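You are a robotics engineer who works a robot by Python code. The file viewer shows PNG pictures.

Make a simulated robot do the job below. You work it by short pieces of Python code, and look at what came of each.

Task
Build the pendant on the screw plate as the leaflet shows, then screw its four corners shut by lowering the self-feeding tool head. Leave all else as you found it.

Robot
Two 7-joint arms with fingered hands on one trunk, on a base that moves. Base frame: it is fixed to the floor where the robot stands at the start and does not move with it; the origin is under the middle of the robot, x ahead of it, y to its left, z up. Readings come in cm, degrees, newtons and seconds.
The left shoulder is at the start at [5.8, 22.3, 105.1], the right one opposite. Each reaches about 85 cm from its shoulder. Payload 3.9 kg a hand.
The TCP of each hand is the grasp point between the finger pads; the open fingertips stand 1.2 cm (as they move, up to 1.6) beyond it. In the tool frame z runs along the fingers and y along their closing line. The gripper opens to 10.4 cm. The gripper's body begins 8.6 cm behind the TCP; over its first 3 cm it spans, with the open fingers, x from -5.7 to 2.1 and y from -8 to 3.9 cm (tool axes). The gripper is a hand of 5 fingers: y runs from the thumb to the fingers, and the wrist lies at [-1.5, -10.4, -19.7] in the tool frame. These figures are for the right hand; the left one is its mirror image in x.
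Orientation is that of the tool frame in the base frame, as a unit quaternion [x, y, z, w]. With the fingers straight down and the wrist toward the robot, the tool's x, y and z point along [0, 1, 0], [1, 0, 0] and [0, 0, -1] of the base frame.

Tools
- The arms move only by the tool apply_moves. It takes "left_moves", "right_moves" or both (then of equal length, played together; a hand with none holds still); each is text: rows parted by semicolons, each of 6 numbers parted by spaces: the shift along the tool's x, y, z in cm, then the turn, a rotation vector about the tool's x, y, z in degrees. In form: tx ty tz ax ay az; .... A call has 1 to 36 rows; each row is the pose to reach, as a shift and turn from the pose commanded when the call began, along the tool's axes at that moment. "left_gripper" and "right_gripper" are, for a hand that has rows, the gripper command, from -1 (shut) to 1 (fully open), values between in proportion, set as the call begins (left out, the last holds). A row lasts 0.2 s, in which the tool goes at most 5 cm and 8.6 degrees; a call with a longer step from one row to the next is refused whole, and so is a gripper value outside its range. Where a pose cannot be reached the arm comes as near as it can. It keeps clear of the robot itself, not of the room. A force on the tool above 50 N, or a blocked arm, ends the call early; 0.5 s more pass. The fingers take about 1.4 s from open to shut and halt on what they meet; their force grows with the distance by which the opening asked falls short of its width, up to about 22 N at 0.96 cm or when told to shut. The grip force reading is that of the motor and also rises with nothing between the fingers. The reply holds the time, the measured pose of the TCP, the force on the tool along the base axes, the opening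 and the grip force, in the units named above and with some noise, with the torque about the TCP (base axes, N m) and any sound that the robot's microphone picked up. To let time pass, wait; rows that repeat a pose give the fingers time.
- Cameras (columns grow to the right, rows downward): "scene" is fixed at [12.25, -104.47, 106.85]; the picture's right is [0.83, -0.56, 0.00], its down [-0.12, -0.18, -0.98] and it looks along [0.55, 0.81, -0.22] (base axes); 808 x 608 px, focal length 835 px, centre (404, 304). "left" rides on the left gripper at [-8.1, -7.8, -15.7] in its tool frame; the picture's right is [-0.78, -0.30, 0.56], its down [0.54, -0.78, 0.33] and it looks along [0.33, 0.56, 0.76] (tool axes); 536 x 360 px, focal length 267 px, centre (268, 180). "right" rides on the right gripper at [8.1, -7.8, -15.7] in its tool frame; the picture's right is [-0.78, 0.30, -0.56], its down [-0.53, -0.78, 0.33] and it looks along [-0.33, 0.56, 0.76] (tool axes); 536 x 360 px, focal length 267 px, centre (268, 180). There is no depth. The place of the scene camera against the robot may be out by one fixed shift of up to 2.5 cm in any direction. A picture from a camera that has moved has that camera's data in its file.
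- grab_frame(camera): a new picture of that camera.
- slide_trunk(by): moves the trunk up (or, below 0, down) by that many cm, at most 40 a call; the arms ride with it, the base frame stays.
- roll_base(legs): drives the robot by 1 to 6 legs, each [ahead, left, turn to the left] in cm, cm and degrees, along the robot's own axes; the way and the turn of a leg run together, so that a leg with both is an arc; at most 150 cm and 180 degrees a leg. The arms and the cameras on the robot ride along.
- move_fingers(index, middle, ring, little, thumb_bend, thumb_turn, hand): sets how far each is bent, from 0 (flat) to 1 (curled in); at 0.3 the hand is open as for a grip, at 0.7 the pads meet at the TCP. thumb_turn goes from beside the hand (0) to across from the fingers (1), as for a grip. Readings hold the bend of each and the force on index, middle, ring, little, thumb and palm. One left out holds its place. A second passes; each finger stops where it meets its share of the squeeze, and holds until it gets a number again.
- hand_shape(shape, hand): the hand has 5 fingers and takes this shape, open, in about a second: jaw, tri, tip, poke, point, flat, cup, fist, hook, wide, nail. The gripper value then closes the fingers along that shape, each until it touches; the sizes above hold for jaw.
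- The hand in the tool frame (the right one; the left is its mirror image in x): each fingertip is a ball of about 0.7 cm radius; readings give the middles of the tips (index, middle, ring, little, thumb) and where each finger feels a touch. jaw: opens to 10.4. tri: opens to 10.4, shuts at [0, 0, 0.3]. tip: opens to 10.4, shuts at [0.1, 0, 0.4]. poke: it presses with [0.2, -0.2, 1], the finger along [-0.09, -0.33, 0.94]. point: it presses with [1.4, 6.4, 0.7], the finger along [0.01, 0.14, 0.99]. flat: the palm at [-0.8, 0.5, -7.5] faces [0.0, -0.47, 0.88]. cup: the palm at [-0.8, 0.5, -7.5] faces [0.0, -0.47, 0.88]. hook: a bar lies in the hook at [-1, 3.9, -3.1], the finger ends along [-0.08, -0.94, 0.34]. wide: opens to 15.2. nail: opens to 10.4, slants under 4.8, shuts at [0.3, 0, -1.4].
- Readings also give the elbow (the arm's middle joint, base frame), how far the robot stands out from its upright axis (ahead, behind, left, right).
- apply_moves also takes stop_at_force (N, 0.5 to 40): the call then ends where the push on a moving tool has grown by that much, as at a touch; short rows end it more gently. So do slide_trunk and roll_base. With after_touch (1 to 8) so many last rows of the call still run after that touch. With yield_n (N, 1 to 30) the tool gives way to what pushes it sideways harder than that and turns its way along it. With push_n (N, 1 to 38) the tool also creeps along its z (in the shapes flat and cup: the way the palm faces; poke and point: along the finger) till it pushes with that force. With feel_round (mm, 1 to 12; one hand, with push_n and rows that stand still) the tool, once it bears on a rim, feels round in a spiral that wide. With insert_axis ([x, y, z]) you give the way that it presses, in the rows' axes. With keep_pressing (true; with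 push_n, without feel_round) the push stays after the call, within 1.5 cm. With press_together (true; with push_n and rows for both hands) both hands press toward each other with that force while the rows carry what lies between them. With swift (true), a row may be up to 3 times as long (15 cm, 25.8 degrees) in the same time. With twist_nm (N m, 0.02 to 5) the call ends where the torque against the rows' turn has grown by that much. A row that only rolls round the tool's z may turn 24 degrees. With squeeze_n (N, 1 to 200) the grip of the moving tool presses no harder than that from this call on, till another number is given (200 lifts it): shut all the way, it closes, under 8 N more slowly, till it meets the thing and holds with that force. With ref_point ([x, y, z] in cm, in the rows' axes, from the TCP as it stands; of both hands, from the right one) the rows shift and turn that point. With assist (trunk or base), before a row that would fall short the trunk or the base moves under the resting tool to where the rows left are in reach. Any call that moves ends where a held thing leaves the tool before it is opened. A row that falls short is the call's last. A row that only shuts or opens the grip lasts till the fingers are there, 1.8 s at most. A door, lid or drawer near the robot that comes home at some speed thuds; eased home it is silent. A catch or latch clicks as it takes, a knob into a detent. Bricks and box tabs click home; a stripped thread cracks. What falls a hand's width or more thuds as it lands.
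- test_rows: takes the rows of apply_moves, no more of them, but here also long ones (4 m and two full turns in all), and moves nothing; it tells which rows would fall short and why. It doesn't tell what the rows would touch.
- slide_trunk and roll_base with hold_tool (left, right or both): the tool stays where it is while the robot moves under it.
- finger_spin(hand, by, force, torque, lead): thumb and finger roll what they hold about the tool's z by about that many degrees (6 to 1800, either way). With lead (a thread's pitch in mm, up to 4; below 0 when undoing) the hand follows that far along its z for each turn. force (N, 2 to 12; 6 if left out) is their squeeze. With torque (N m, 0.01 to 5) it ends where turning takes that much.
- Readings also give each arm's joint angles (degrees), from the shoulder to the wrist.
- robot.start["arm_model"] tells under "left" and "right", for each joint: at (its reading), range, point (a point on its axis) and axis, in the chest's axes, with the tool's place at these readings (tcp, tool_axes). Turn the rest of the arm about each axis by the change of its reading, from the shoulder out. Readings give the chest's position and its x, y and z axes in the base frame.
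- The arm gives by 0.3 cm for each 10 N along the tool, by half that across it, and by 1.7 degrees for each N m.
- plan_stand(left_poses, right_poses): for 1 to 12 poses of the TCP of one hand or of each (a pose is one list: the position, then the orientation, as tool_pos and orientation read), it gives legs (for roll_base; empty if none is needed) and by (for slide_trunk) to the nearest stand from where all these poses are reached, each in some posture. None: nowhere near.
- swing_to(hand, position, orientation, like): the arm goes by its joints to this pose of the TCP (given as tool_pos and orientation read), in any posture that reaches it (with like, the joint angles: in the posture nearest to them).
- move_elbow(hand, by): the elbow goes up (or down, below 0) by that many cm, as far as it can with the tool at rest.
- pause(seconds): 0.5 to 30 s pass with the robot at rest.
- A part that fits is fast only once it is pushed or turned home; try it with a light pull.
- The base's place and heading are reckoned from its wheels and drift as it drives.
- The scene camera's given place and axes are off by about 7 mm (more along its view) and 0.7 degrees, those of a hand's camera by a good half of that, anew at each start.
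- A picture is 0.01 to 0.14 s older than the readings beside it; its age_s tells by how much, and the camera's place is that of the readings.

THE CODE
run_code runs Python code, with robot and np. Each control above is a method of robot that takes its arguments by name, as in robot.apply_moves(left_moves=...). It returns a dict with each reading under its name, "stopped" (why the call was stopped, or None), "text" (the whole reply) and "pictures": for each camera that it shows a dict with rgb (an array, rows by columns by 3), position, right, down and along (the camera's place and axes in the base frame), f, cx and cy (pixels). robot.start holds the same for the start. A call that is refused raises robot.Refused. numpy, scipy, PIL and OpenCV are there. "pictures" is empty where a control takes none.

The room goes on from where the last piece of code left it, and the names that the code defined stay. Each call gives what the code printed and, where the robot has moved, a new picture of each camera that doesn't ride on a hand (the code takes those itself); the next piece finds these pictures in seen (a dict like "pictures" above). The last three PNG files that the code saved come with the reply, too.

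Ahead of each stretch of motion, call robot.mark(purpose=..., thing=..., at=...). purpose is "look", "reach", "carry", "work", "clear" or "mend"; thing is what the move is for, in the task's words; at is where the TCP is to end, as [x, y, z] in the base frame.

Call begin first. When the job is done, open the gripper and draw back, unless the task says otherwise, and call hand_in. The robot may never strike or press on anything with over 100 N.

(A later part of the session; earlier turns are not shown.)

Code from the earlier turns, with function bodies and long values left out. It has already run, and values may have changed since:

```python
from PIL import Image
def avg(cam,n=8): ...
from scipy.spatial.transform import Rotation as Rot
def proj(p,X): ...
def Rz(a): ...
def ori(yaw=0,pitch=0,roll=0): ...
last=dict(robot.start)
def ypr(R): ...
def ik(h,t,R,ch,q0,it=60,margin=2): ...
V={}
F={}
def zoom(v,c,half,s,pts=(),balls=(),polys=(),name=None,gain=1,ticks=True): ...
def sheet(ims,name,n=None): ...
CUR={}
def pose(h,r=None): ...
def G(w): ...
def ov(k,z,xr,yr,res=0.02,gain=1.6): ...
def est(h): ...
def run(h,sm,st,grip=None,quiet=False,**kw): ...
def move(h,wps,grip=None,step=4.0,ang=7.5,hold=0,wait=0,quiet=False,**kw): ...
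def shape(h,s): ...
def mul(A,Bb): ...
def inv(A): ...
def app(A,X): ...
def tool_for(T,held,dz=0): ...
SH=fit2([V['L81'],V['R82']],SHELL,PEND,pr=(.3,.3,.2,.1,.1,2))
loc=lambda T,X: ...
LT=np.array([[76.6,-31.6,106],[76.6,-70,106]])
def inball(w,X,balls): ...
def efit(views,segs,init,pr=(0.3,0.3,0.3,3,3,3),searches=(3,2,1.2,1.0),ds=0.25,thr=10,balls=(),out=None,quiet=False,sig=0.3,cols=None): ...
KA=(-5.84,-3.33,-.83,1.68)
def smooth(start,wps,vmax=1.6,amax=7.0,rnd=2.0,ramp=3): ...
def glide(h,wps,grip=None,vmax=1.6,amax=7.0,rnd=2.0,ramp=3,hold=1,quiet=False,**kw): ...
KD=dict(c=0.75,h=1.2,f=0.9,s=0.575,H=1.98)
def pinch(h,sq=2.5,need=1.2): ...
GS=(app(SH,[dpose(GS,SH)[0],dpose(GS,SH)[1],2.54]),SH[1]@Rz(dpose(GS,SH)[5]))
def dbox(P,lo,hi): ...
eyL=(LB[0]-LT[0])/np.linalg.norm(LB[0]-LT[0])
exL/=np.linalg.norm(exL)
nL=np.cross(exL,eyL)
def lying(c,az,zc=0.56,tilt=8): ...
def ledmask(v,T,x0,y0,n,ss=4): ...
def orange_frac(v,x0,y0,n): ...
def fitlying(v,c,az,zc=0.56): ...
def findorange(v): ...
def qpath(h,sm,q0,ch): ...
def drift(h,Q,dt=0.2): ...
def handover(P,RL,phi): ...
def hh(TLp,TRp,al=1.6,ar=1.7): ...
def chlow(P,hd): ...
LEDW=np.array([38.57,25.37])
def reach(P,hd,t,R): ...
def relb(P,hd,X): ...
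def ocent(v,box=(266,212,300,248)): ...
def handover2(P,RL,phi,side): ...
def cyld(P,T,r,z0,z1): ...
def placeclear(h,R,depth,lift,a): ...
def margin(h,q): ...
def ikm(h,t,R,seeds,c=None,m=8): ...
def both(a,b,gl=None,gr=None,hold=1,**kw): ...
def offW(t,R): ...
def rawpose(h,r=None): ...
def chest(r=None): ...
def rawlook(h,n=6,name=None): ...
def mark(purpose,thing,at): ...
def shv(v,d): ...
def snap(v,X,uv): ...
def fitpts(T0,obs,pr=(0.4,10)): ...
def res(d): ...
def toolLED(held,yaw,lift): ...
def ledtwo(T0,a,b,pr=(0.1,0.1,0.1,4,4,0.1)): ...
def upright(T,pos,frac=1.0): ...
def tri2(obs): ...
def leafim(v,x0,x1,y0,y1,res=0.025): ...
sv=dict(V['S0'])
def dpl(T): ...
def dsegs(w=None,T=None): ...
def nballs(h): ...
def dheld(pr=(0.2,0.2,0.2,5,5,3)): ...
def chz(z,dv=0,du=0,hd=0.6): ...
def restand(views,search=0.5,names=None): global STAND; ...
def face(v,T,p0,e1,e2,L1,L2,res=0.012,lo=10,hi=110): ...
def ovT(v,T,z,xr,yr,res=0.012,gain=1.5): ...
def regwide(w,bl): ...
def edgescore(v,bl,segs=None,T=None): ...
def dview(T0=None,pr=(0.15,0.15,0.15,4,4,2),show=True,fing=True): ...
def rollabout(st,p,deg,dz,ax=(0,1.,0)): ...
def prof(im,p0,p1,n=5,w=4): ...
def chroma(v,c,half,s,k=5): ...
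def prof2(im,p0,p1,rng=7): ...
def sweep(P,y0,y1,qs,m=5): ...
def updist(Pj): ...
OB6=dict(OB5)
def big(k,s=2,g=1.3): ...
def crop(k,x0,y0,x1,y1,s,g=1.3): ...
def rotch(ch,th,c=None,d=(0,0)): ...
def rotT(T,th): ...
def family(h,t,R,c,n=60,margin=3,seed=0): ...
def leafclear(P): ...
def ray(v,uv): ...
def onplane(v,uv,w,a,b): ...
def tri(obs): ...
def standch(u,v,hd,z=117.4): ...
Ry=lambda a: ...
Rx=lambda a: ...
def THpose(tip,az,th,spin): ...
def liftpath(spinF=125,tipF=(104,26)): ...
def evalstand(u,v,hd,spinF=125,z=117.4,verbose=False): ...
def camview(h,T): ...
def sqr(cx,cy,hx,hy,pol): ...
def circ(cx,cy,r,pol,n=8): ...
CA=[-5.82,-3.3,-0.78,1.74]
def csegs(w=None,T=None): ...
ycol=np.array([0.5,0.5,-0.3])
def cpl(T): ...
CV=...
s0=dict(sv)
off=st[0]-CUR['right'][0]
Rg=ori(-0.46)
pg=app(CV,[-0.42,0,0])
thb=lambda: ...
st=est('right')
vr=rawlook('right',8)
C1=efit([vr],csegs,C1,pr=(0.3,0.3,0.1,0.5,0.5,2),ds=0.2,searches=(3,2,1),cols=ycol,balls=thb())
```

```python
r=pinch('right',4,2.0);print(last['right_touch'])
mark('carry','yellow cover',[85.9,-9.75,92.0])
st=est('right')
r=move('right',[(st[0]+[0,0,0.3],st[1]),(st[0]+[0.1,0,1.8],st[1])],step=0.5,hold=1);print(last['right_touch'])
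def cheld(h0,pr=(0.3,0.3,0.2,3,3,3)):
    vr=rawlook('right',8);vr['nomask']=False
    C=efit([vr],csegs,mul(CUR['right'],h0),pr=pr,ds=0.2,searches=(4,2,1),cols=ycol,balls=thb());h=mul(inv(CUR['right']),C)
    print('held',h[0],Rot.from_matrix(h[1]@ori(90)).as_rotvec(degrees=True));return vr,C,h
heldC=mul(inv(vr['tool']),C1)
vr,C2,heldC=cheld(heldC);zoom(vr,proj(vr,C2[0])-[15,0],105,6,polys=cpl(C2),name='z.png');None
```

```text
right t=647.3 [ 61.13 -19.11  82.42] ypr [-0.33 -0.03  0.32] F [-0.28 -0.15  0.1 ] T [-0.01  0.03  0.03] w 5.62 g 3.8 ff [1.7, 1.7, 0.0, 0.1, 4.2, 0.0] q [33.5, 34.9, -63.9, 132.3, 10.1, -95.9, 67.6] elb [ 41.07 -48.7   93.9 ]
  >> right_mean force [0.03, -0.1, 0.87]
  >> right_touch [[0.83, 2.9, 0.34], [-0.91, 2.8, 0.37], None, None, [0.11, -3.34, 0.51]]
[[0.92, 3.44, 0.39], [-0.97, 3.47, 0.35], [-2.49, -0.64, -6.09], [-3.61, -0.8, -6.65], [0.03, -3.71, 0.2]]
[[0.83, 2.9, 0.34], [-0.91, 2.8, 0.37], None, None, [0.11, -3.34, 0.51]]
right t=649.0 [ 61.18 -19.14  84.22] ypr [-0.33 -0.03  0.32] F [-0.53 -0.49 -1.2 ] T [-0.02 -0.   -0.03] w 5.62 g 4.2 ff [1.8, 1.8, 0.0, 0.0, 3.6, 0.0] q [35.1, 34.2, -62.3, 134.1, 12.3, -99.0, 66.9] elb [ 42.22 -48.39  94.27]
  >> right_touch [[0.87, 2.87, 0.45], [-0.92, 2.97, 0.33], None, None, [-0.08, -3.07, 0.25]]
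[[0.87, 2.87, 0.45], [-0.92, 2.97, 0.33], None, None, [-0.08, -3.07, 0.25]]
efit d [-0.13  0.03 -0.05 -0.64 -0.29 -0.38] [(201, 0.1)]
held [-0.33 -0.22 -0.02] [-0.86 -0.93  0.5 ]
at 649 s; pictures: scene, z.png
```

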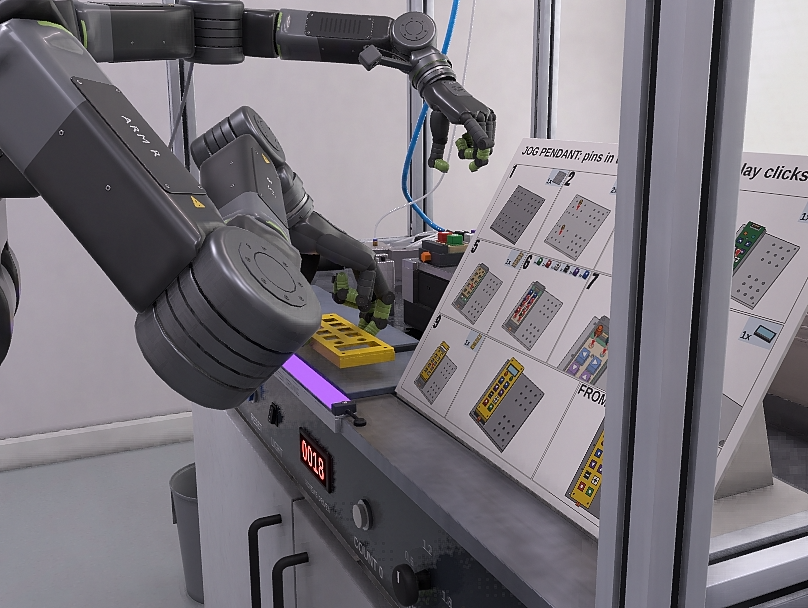

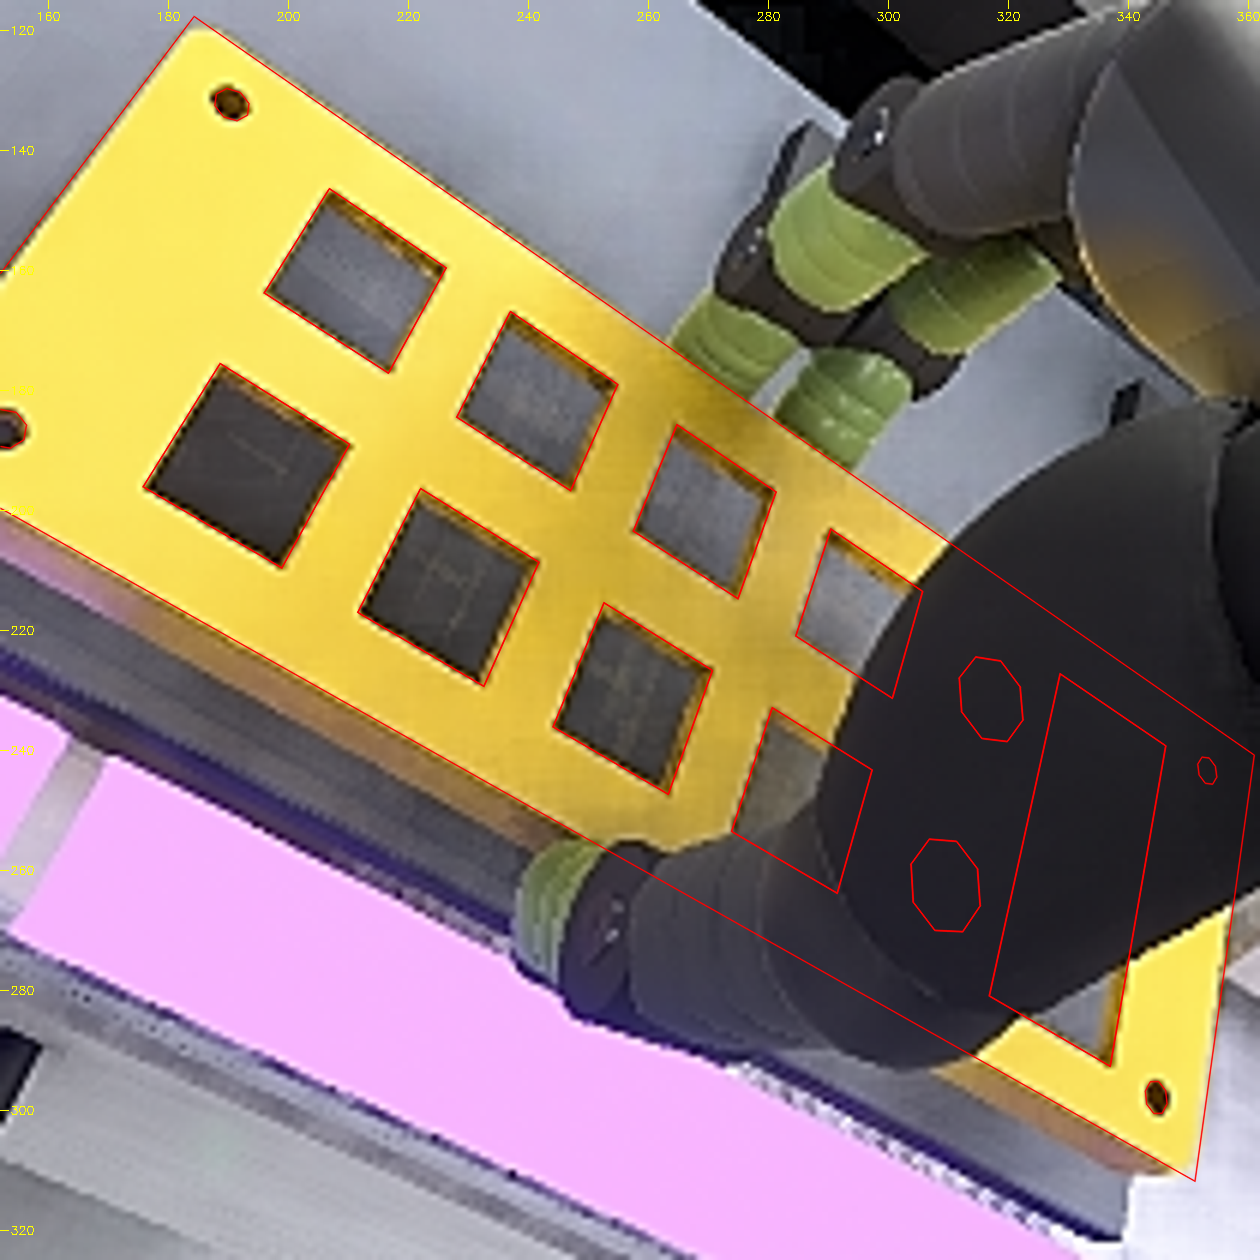

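```python
SC=(app(GS,[-0.02,0,0])*[1,1,0]+[0,0,89.03+3.03],GS[1].copy());print(loc(SH,SC[0]),Rot.from_matrix(SH[1].T@GS[1]).as_rotvec(degrees=True))
tg=tool_for(SC,heldC,2.7);print(tg[0],ypr(tg[1]))
st=est('right')
wps=[(np.array([62.6,-18.6,89.5]),ori(3)),(np.array([66.5,-16.5,95.5]),ori(30)),(np.array([76,-12.5,96.8]),ori(68)),(tg[0]+[-1,-0.2,1.3],tg[1]),tg]
sm=smooth(st,wps,vmax=1.35,amax=5.5,rnd=2,ramp=4);print(len(sm))
q=np.array(last['right_joint angles']);ch=chest()
gx,gy=np.meshgrid(np.linspace(-8.9,8.9,19),np.linspace(-3,3,7));cp=np.stack([gx.ravel(),gy.ravel(),np.full(gx.size,-1.3)],1)
for i,(p,Q) in enumerate(sm):
    q,e,P=ik('right',p,Q,ch,q)
    if i%3==0 or i==len(sm)-1:
        W_=app(mul((p,Q),heldC),cp);cc={k:round(float(dbox(W_,*b_).min()),1) for k,b_ in OB6.items() if k not in('cover','mat')}
        cc['leaf']=round(float(dbox((W_-LT[0])@np.stack([exL,eyL,nL],1),[0,0,-.4],[38,29,.4]).min()),1)
        print(i,np.round(p,1),round(ypr(Q)[0]),np.round(q),round(e,2),leafclear(P),{k:v for k,v in cc.items() if v<4},hh(pose('left'),(p,Q),2.8,3.7))
```

```text
[0.04 0.04 3.03] [-0.   0.  -0.1]
[86.   -9.51 94.74] [90.29 -0.85  0.9 ]
29
0 [ 61.5 -19.1  84.6] 0 [ 36.  34. -62. 134.  13. -99.  66.] 0.0 [22.6, 21.5, 18.7] {'bar': 3.0, 'strip': 0.7, 'panel': 3.2, 'leaf': 2.2} (30.05, 0, 0)
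3 [ 62.1 -18.8  87.4] 2 [  39.   33.  -59.  135.   18. -102.   64.] 0.0 [21.6, 21.6, 19.6] {'strip': 3.2, 'leaf': 2.7} (28.9, 0, 0)
6 [ 63.5 -18.1  91. ] 10 [  45.   32.  -56.  134.   28. -101.   57.] 0.0 [20.7, 20.7, 19.9] {'leaf': 3.7} (26.59, 0, 0)
9 [ 65.6 -17.   94.1] 24 [ 51.  33. -52. 130.  40. -94.  44.] 0.0 [20.4, 20.4, 19.1] {} (23.55, 0, 0)
12 [ 68.6 -15.6  95.8] 39 [ 55.  32. -50. 121.  52. -87.  26.] 0.0 [19.9, 18.5, 16.9] {} (20.02, 0, 0)
15 [ 72.2 -14.1  96.3] 53 [ 60.  28. -50. 108.  63. -81.   7.] 0.0 [18.9, 14.9, 14.4] {'pend': 3.6} (16.44, 0, 0)
18 [ 75.8 -12.6  96.7] 67 [ 64.  23. -51.  93.  73. -80. -15.] 0.0 [17.7, 11.5, 13.4] {'pend': 3.7, 'keys': 2.6} (12.71, 0, 3)
21 [ 79.6 -11.4  96.5] 77 [ 69.  16. -51.  76.  79. -81. -32.] 0.0 [16.8, 9.3, 14.2] {'pend': 3.4, 'keys': 2.3, 'knob': 3.9} (9.09, 0, 3)
24 [ 83.3 -10.2  96.2] 86 [ 75.   8. -52.  55.  83. -84. -51.] 0.0 [16.5, 8.9, 16.8] {'pend': 3.1, 'keys': 2.0, 'knob': 3.6} (5.91, 0, 3)
27 [85.8 -9.6 95. ] 90 [ 79.   0. -52.  36.  84. -85. -64.] 0.0 [17.0, 9.9, 18.5] {'pend': 1.9, 'keys': 0.8, 'knob': 2.4} (4.43, 0, 3)
28 [86.  -9.5 94.7] 90 [ 79.  -0. -52.  35.  84. -84. -65.] 0.01 [17.1, 9.9, 18.5] {'pend': 1.7, 'keys': 0.6, 'knob': 2.2} (4.38, 0, 3)
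at 649 s; pictures: none, as the robot has not moved
```

```python
r=run('right',sm+[sm[-1]],st);print(last['right_touch'])
vl=rawlook('left',8,'l.png');vr=rawlook('right',8,'r.png')
```

```text
right t=656.0 [85.83 -9.48 94.57] ypr [90.29 -0.98  0.73] F [ 0.39  0.06 -0.7 ] T [-0.02 -0.01  0.  ] w 5.62 g 4.0 ff [1.9, 2.0, 0.0, 0.0, 3.7, 0.0] q [77.8, 0.9, -51.0, 38.9, 82.8, -85.0, -63.0] elb [ 59.19 -31.63 110.25]
  >> right_touch [[0.89, 2.9, 0.43], [-0.87, 2.97, 0.44], None, None, [-0.01, -3.13, 0.3]]
[[0.89, 2.9, 0.43], [-0.87, 2.97, 0.44], None, None, [-0.01, -3.13, 0.3]]
at 656 s; pictures: scene, l.png, r.png
```

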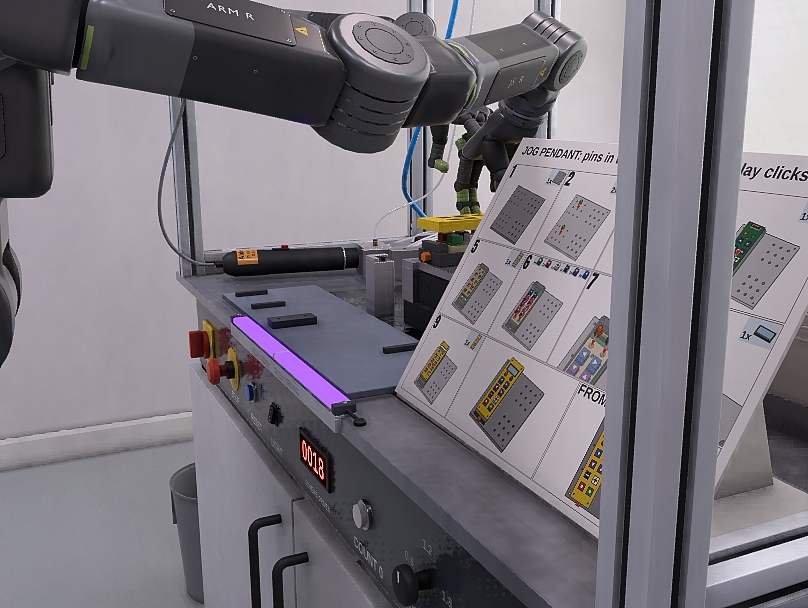

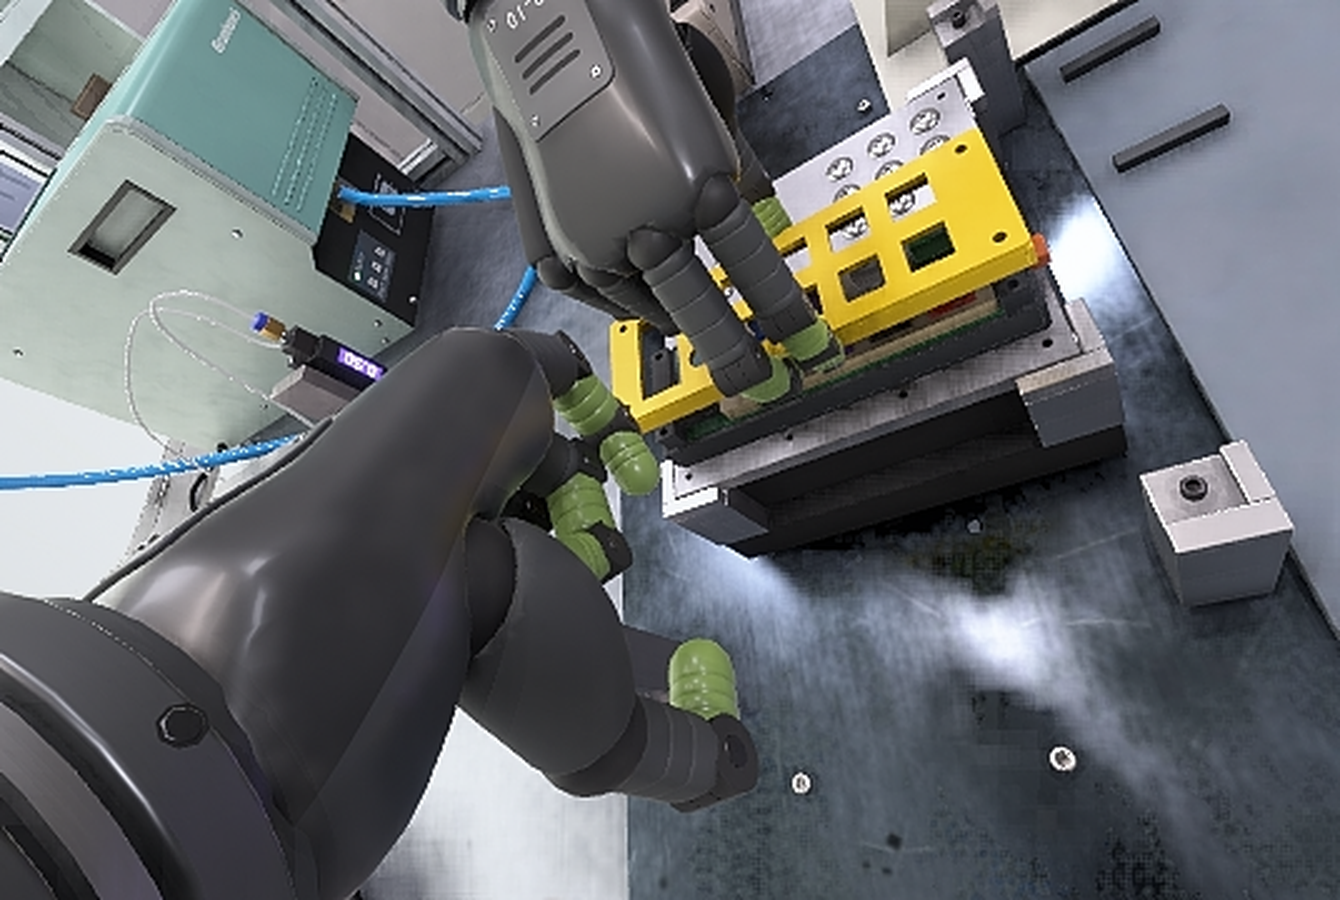

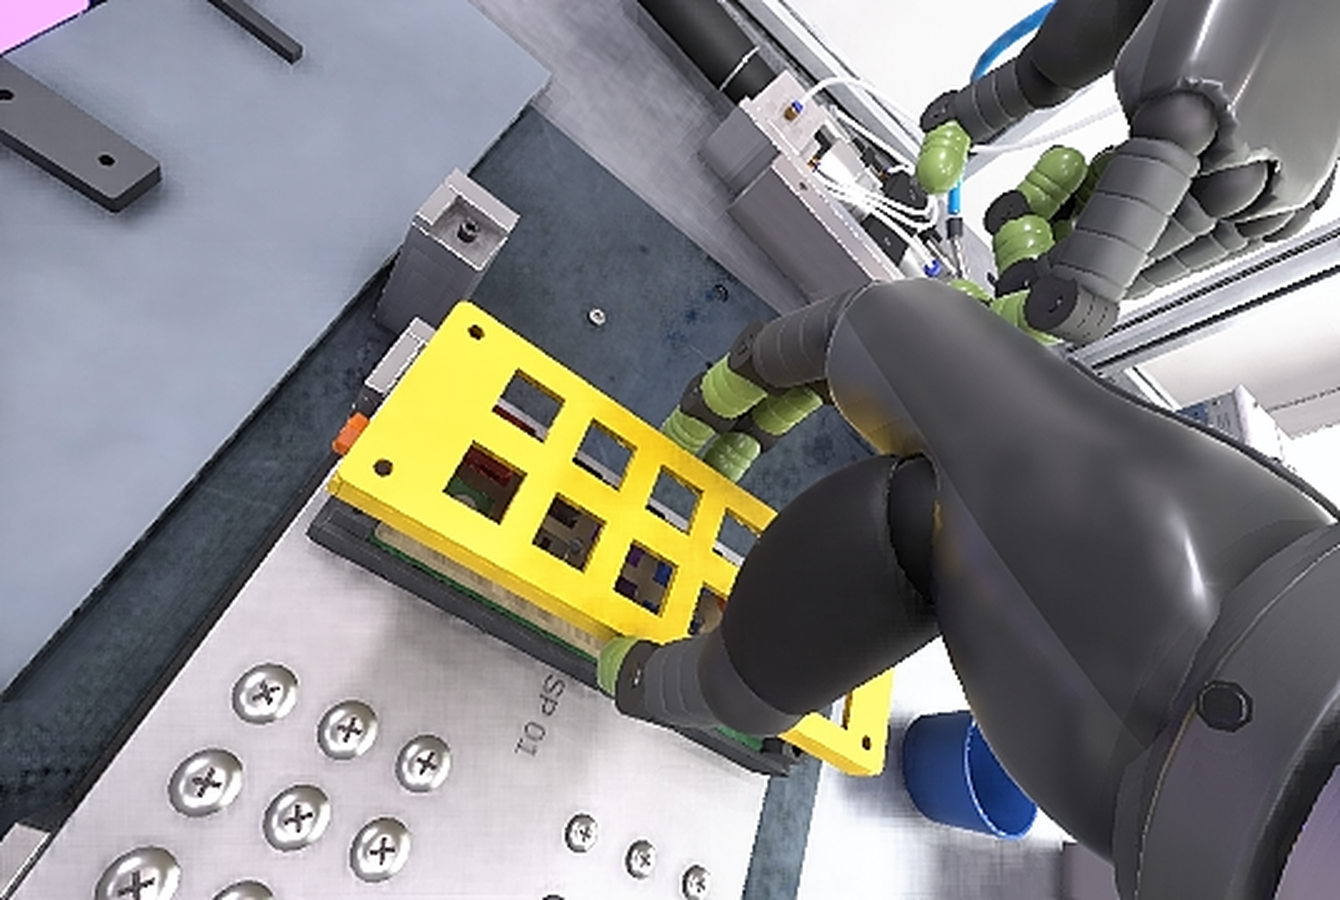

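```python
print(list(V)[-12:]);print({k:np.round(f['X'],2).tolist() for k,f in F.items() if not f.get('gone')})
kL=[k for k in V if k[0]=='L'][-2];v0=V[kL];v0['nomask']=False
vL0=regwide(v0,[]);print(kL,vL0['position']-v0['position'],vl['position']-v0['position'])
def leftnow():
    w=dict(vL0);w['rgb']=avg('left',8)['rgb'];w['nomask']=False;return w
wl=leftnow()
Cg=mul(CUR['right'],heldC)
rb=lambda:[(p@CUR['right'][1].T+CUR['right'][0],r_) for p,r_ in [(np.array([x_,y_,z_]),1.15) for x_ in (0.85,-0.9) for y_,z_ in ((3.5,0.4),(4.3,-1.2),(4.5,-2.6),(4.3,-4),(3.9,-5.4),(3.5,-6.8),(3,-8))]+[(np.array([x_,y_,z_]),1.3) for x_ in (-2.5,-4) for y_,z_ in ((0,-4),(1.5,-3.3),(3,-4),(3,-6))]+[(np.array([0,-3.8-0.3*k,0.2-1.2*k]),1.1) for k in range(3)]]
def csegs2(w=None,T=None):
    S=csegs()
    for a_ in (8,-8):
        for b_ in (2.3,-2.3): S+=circ(a_,b_,0.21,-1,6)
    return S
ycol2=np.array([0.45,0.35,-0.8])
Cl=efit([wl],csegs2,Cg,pr=(0.3,0.3,0.1,0.7,0.7,1),ds=0.2,searches=(3,2,1),cols=ycol2,balls=rb());print(loc(SC,Cg[0]),loc(SC,Cl[0]),Rot.from_matrix(SC[1].T@Cl[1]).as_rotvec(degrees=True))
zoom(wl,proj(wl,Cl[0]),100,7,polys=cpl(Cl),name='z.png');None
```

```text
['L400', 'R401', 'L402', 'R403', 'L404', 'R405', 'R406', 'R407', 'R408', 'R409', 'L410', 'R411']
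{'pa': [77.9, -6.15, 89.06], 'pb': [77.85, -22.16, 89.06], 'pc': [94.73, -6.19, 89.07], 'pd': [94.68, -22.21, 89.05], 'y1': [63.44, -11.49, 82.44], 'y2': [58.83, -11.48, 82.44], 'y3': [63.38, -27.51, 82.44], 'y4': [58.77, -27.48, 82.46], 'y5': [62.39, -23.5, 82.42], 'y6': [59.79, -23.48, 82.43], 'w1': [94.78, 7.63, 80.79], 'w2': [83.0, 7.7, 80.76], 'pe': [83.61, -6.26, 89.07], 'pf': [89.03, -6.29, 89.07], 'hA': [63.38, -2.04, 82.22], 'hB': [59.8, -2.02, 82.11], 'sh0': [78.29, -12.05, 91.77], 'sh1': [78.3, -7.45, 91.77], 'sh2': [94.3, -7.48, 91.78], 'sh3': [94.29, -12.08, 91.78]}
efit d [-0.   -0.   -0.   -0.01  0.03 -0.06] [(223, 0.19)]
L404 [ 0.08 -0.03  0.09] [ 0.04  0.04 -0.01]
efit d [-0.23  0.17 -0.07 -0.74 -0.03  0.57] [(176, 0.15)]
[0.12 0.   2.82] [-0.12  0.17  2.74] [-0.87 -0.25  0.52]
at 656 s; pictures: z.png
```

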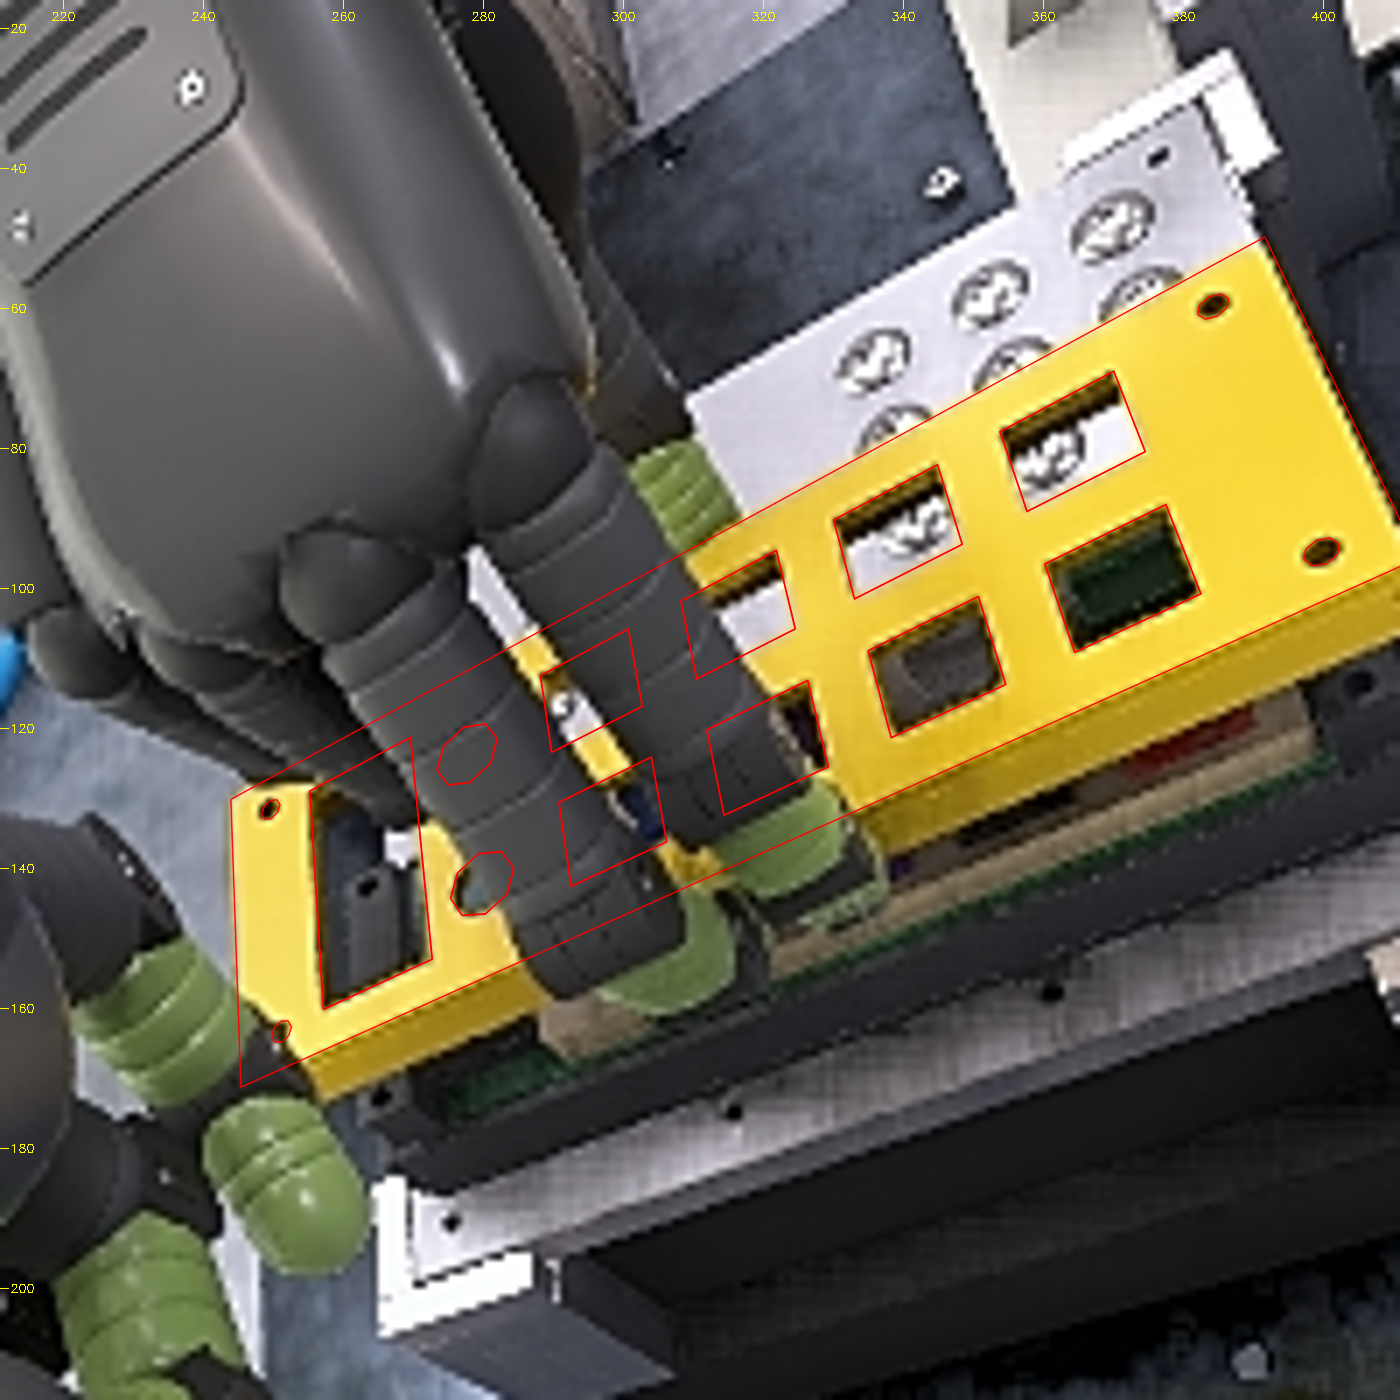

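```python
print([(k,np.round(V[k]['position'],1).tolist()) for k in list(V)[-20:]])
kR=[k for k in V if k[0]=='R' and abs(V[k]['position'][2]-112.3)<0.6 and abs(V[k]['position'][0]-69)<1.5][-1]
def reg(k,bl=()):
    v=dict(V[k]);v['nomask']=False;return regwide(v,list(bl))
wA=reg(kR);wB=reg('L400');wC=vL0
im=[ov(w,89.3,(77,96),(-23.5,-12.5),res=0.022,gain=0.8) for w in (wA,wB,wC,vr)];sheet(im,'z.png')
```

```text
[('L392', [85.3, -1.7, 107.6]), ('R393', [68.5, -18.0, 112.0]), ('L394', [85.4, -1.6, 107.2]), ('R395', [68.4, -18.0, 112.0]), ('L396', [85.3, -1.6, 106.8]), ('R397', [68.5, -18.0, 112.0]), ('L398', [85.3, -1.6, 106.8]), ('R399', [68.5, -18.0, 112.0]), ('L400', [85.5, -1.6, 107.0]), ('R401', [68.5, -18.0, 112.0]), ('L402', [81.4, -1.8, 114.7]), ('R403', [52.6, -11.6, 103.4]), ('L404', [78.8, 9.7, 114.7]), ('R405', [52.9, -11.5, 103.4]), ('R406', [52.9, -11.5, 103.4]), ('R407', [52.6, -11.3, 99.6]), ('R408', [52.6, -11.4, 97.8]), ('R409', [52.7, -11.3, 99.7]), ('L410', [78.9, 9.7, 114.7]), ('R411', [78.5, -18.0, 110.5])]
efit d [ 0.01  0.01 -0.01  0.02 -0.05  0.  ] [(223, 0.14)]
efit d [ 0.   -0.   -0.   -0.01 -0.01 -0.  ] [(223, 0.21)]
at 656 s; pictures: none, as the robot has not moved
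```

```python
wB=reg('L402',[(app(V['L402']['tool'],[0,-3.1,-1.5]),1.2)])
im=[ov(w,89.3,(77,96),(-23.5,-12.5),res=0.028,gain=0.8) for w in (wA,wB,wC,vr)];sheet(im,'z2.png')
```

```text
efit d [ 0.   -0.   -0.    0.01  0.02 -0.01] [(223, 0.2)]
at 656 s; pictures: z2.png
```

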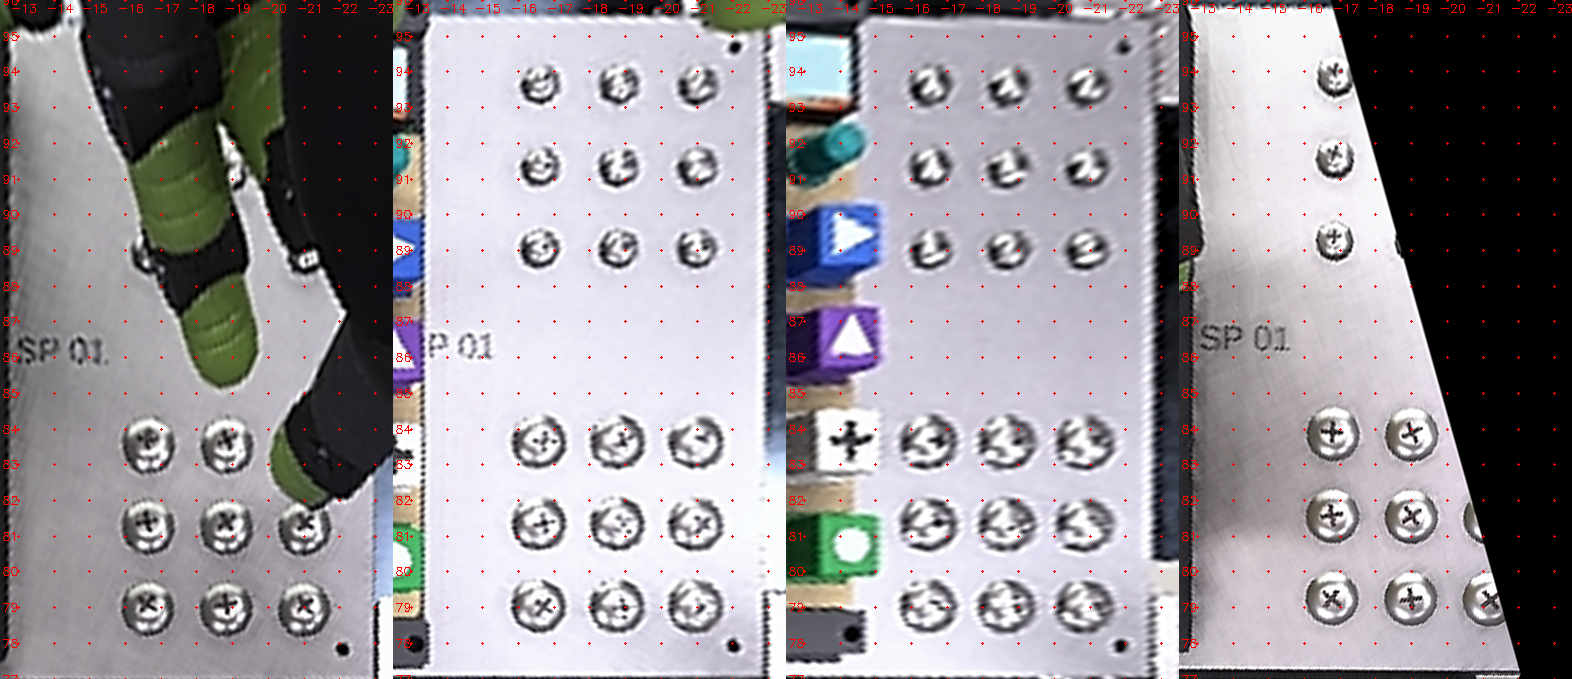

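```python
def scsegs(w=None,T=None):
    S=[]
    for j in (-1,0,1):
        for i in (-1,0,1): S+=circ(-5+2.33*i,2.2*j,0.76,-1,10)+circ(5.05+2.3*i,2.2*j,0.58,-1,8)
    return S
PS=(np.array([86.3,-18.78,89.15]),Rz(-0.1))
own=lambda w:[(app(w['tool'],[x_,y_,z_]),1.3) for x_,y_,z_ in ((0,1.2,.3),(0,2.2,-1.4),(0,3,-3.5),(0,-1.3,.3),(0,-2.5,-2))]
PS=efit([wA,wB,wC],scsegs,PS,pr=(0.2,0.2,0.2,0.1,0.1,0.5),ds=0.2,searches=(1.5,1,1),balls=own(wA));print(PS[0],Rot.from_matrix(PS[1]).as_rotvec(degrees=True))
def regscrew(w,d0=(0,0,0),quiet=True):
    w=shv(w,np.array(d0,float));P=efit([w],scsegs,PS,pr=(0.2,0.2,0.08,0.15,0.15,0.4),ds=0.2,searches=(2.5,1.5,1),balls=thb(),quiet=quiet)
    D=mul(PS,inv(P));v=dict(w);v['position']=app(D,w['position'])
    for k in ('right','down','along'): v[k]=D[1]@w[k]
    v['tool']=mul(D,w['tool']);return v
def cview(show=True):
    global heldC
    wl=leftnow();w=rawlook('right',8);w['nomask']=False;wr=regscrew(w,(-0.25,0.12,0));CUR['right']=wr['tool']
    Cg=mul(wr['tool'],heldC)
    Cr=efit([wr],csegs2,Cg,pr=(0.2,0.2,0.1,1,1,1),ds=0.2,searches=(2.5,1.5,1),cols=ycol2,balls=thb(),quiet=True)
    Cl=efit([wl],csegs2,Cr,pr=(0.2,0.2,0.1,0.5,0.5,1),ds=0.2,searches=(2.5,1.5,1),cols=ycol2,balls=rb(),quiet=True)
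    C=efit([wl,wr],lambda w_,T_:[s for s in csegs2() if not inball(w_,app(T_,0.5*(s[0]+s[1])),rb() if w_ is wl else thb())],Cr,pr=(0.2,0.2,0.2,1,1,1),ds=0.2,searches=(2,1.2,1),cols=ycol2)
    for nm,c_ in (('R',Cr),('L',Cl),('both',C)): print(nm,loc(SC,c_[0]),Rot.from_matrix(SC[1].T@c_[1]).as_rotvec(degrees=True))
    heldC=mul(inv(wr['tool']),C);print('held',heldC[0],Rot.from_matrix(heldC[1]@ori(90)).as_rotvec(degrees=True),'regshift',wr['tool'][0]-w['tool'][0])
    if show: sheet([zoom(wl,proj(wl,C[0]),95,4,polys=cpl(C)),zoom(wr,proj(wr,C[0])-[20,0],95,4,polys=cpl(C))],'z.png')
    return C,wl,wr
C,wl,wr=cview()
```

```text
efit d [ 0.02 -0.07  0.04 -0.14 -0.1  -0.1 ] [(111, 0.32), (305, 0.24), (293, 0.37)]
[ 86.32 -18.85  89.19] [-0.14 -0.1  -0.2 ]
efit d [-0.02 -0.04  0.07 -0.56 -0.26 -0.17] [(169, 0.16), (205, 0.16)]
R [-0.1   0.26  2.7 ] [-0.16  0.14  0.78]
L [-0.12  0.17  2.73] [-0.79 -0.17  0.51]
both [-0.11  0.22  2.77] [-0.71 -0.12  0.6 ]
held [-0.35 -0.17 -0.01] [-0.29 -0.84  0.07] regshift [-0.25  0.17 -0.03]
at 656 s; pictures: z.png
```

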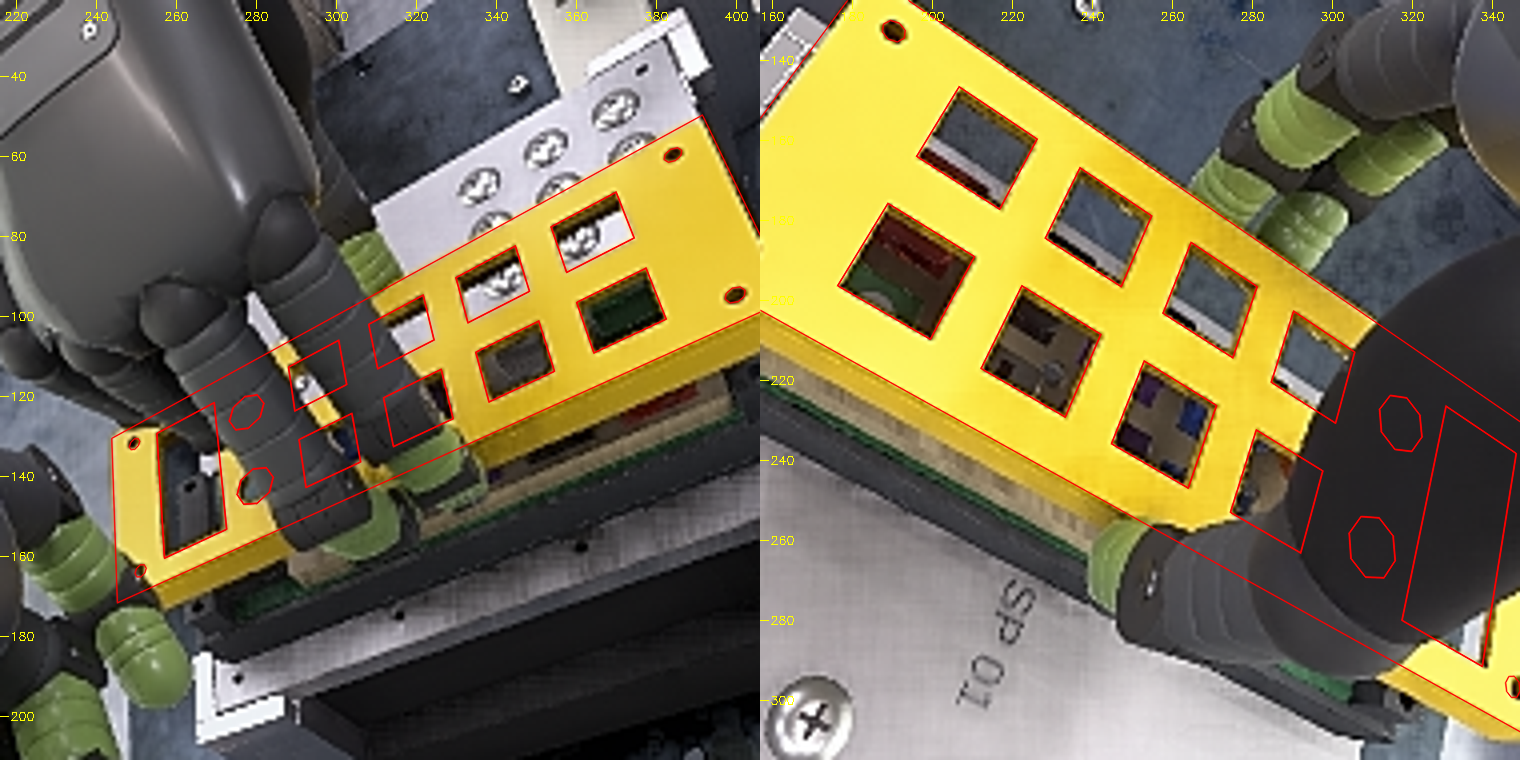

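```python
def ccorr(C,dz,gain=1.0,rg=1.0):
    st=est('right');Q=Rot.from_rotvec(rg*Rot.from_matrix(SC[1]@C[1].T).as_rotvec()).as_matrix();d=(SC[0]-C[0])*gain;d[2]=SC[0][2]+dz-C[0][2]
    return st[0]+d,Q@st[1]
p,Q=ccorr(C,1.25,0.9,0.85);st=est('right')
r=move('right',[(np.r_[p[:2],st[0][2]-0.6],Q),(p,Q)],step=0.4,hold=1,stop_at_force=2)
C,wl,wr=cview()
```

```text
right t=657.4 [85.87 -9.51 93.04] ypr [89.83 -0.31  1.01] F [-0.54  0.22 -0.2 ] T [0.03 0.   0.  ] w 5.62 g 3.3 ff [1.8, 1.9, 0.1, 0.0, 3.9, 0.0] q [76.5, 0.8, -50.7, 37.8, 82.6, -83.7, -64.2] elb [ 58.8  -31.43 109.46]
  >> right_touch [[0.78, 2.94, 0.38], [-0.89, 2.87, 0.39], None, None, [-0.02, -3.08, 0.31]]
efit d [-0.01 -0.02  0.04 -0.4  -0.4  -0.18] [(176, 0.17), (208, 0.17)]
R [0.01 0.08 1.16] [0.34 0.72 0.23]
L [-0.01  0.04  1.18] [-0.18  0.22  0.06]
both [-0.    0.06  1.2 ] [-0.06  0.32  0.06]
held [-0.35 -0.17 -0.02] [-0.28 -0.87  0.08] regshift [-0.07  0.2   0.08]
at 657 s; pictures: scene, z.png
```

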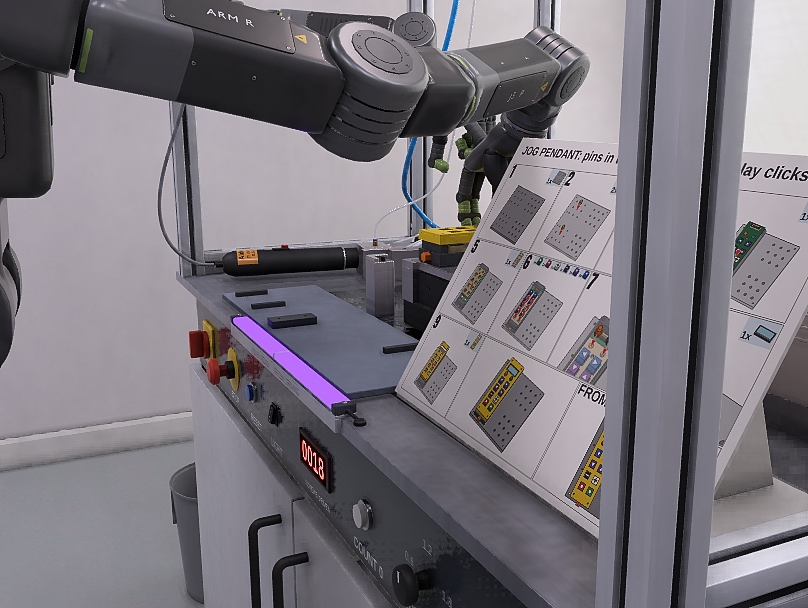

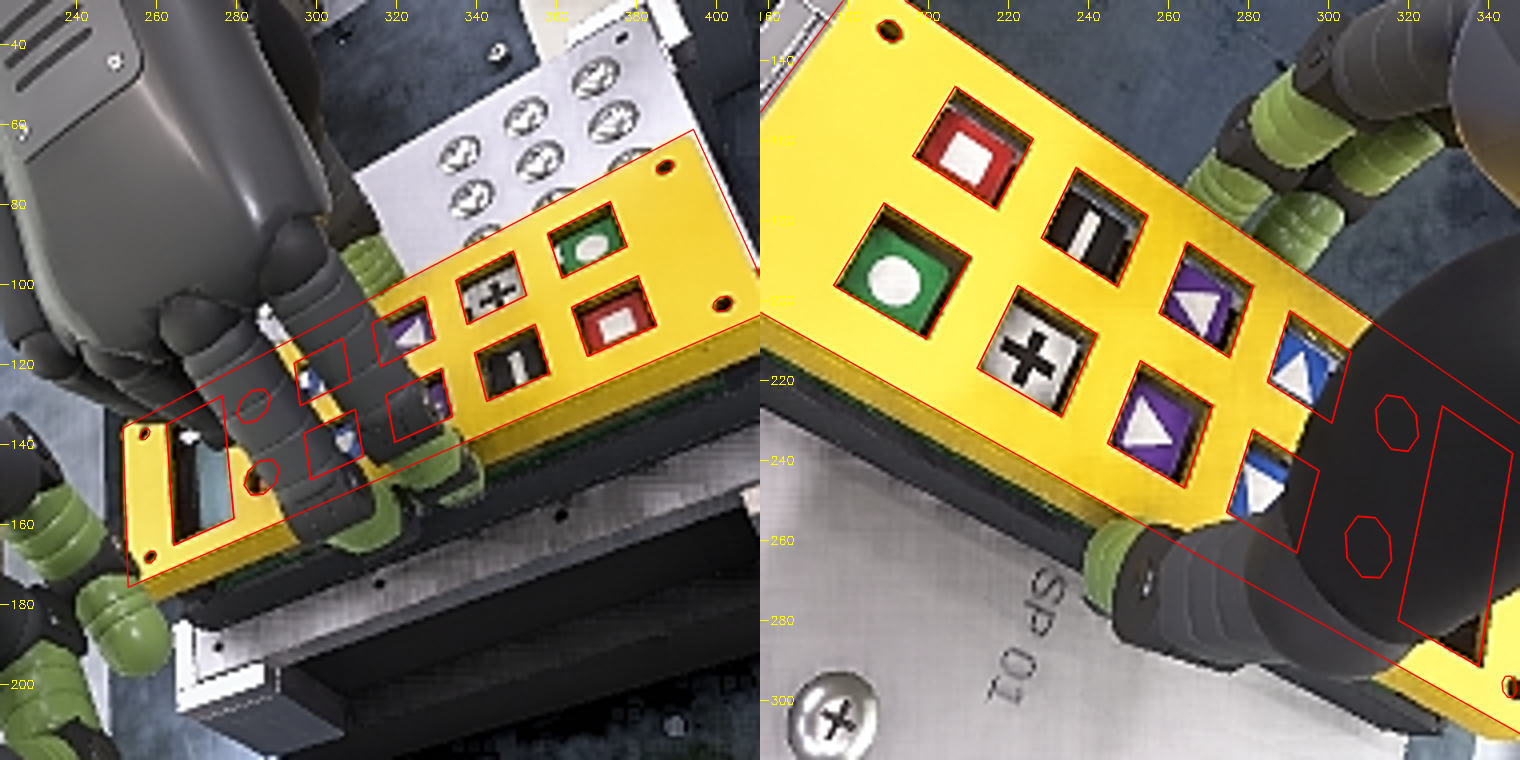

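```python
st=est('right');d=np.array([-0.01,-0.08,0]);Q=Rot.from_rotvec([0,-0.2,0],degrees=True).as_matrix()@st[1]
r=move('right',[(st[0]+d+[0,0,-0.15],Q),(st[0]+d+[0,0,-1.5],Q)],step=0.15,hold=1,stop_at_force=2)
C,wl,wr=cview()
```

```text
STOPPED: stopped in row 5 (right hand): the force on the tool changed by as much as was asked; the commanded pose now lies on the row's line, as far along as the tool got
right t=658.9 [85.97 -9.81 92.87] ypr [89.83 -0.32  1.12] F [ 0.44 -0.23 -0.6 ] T [ 0.01 -0.01  0.01] w 5.62 g 3.8 ff [1.9, 2.0, 0.1, 0.0, 3.8, 0.0] q [76.2, 1.1, -50.5, 38.3, 82.5, -83.8, -64.3] elb [ 58.89 -31.33 109.49]
  >> right_touch [[0.83, 2.88, 0.39], [-0.88, 2.93, 0.38], None, None, [0.04, -3.11, 0.29]]
  >> stopped in row 5 (right hand) the force on the tool changed by as much as was asked; the commanded pose now lies on the row's line, as far along as the tool got
efit d [ 0.01  0.03 -0.06 -0.11 -0.12 -0.07] [(93, 0.22), (207, 0.2)]
R [-0.3  -0.31  1.01] [1.38 0.49 0.07]
L [-0.04 -0.19  1.03] [0.72 0.31 0.01]
both [-0.28 -0.27  0.95] [1.27 0.37 0.01]
held [-0.4  -0.11  0.08] [-1.52 -0.7   0.01] regshift [-0.37  0.1   0.11]
at 659 s; pictures: scene, z.png
```

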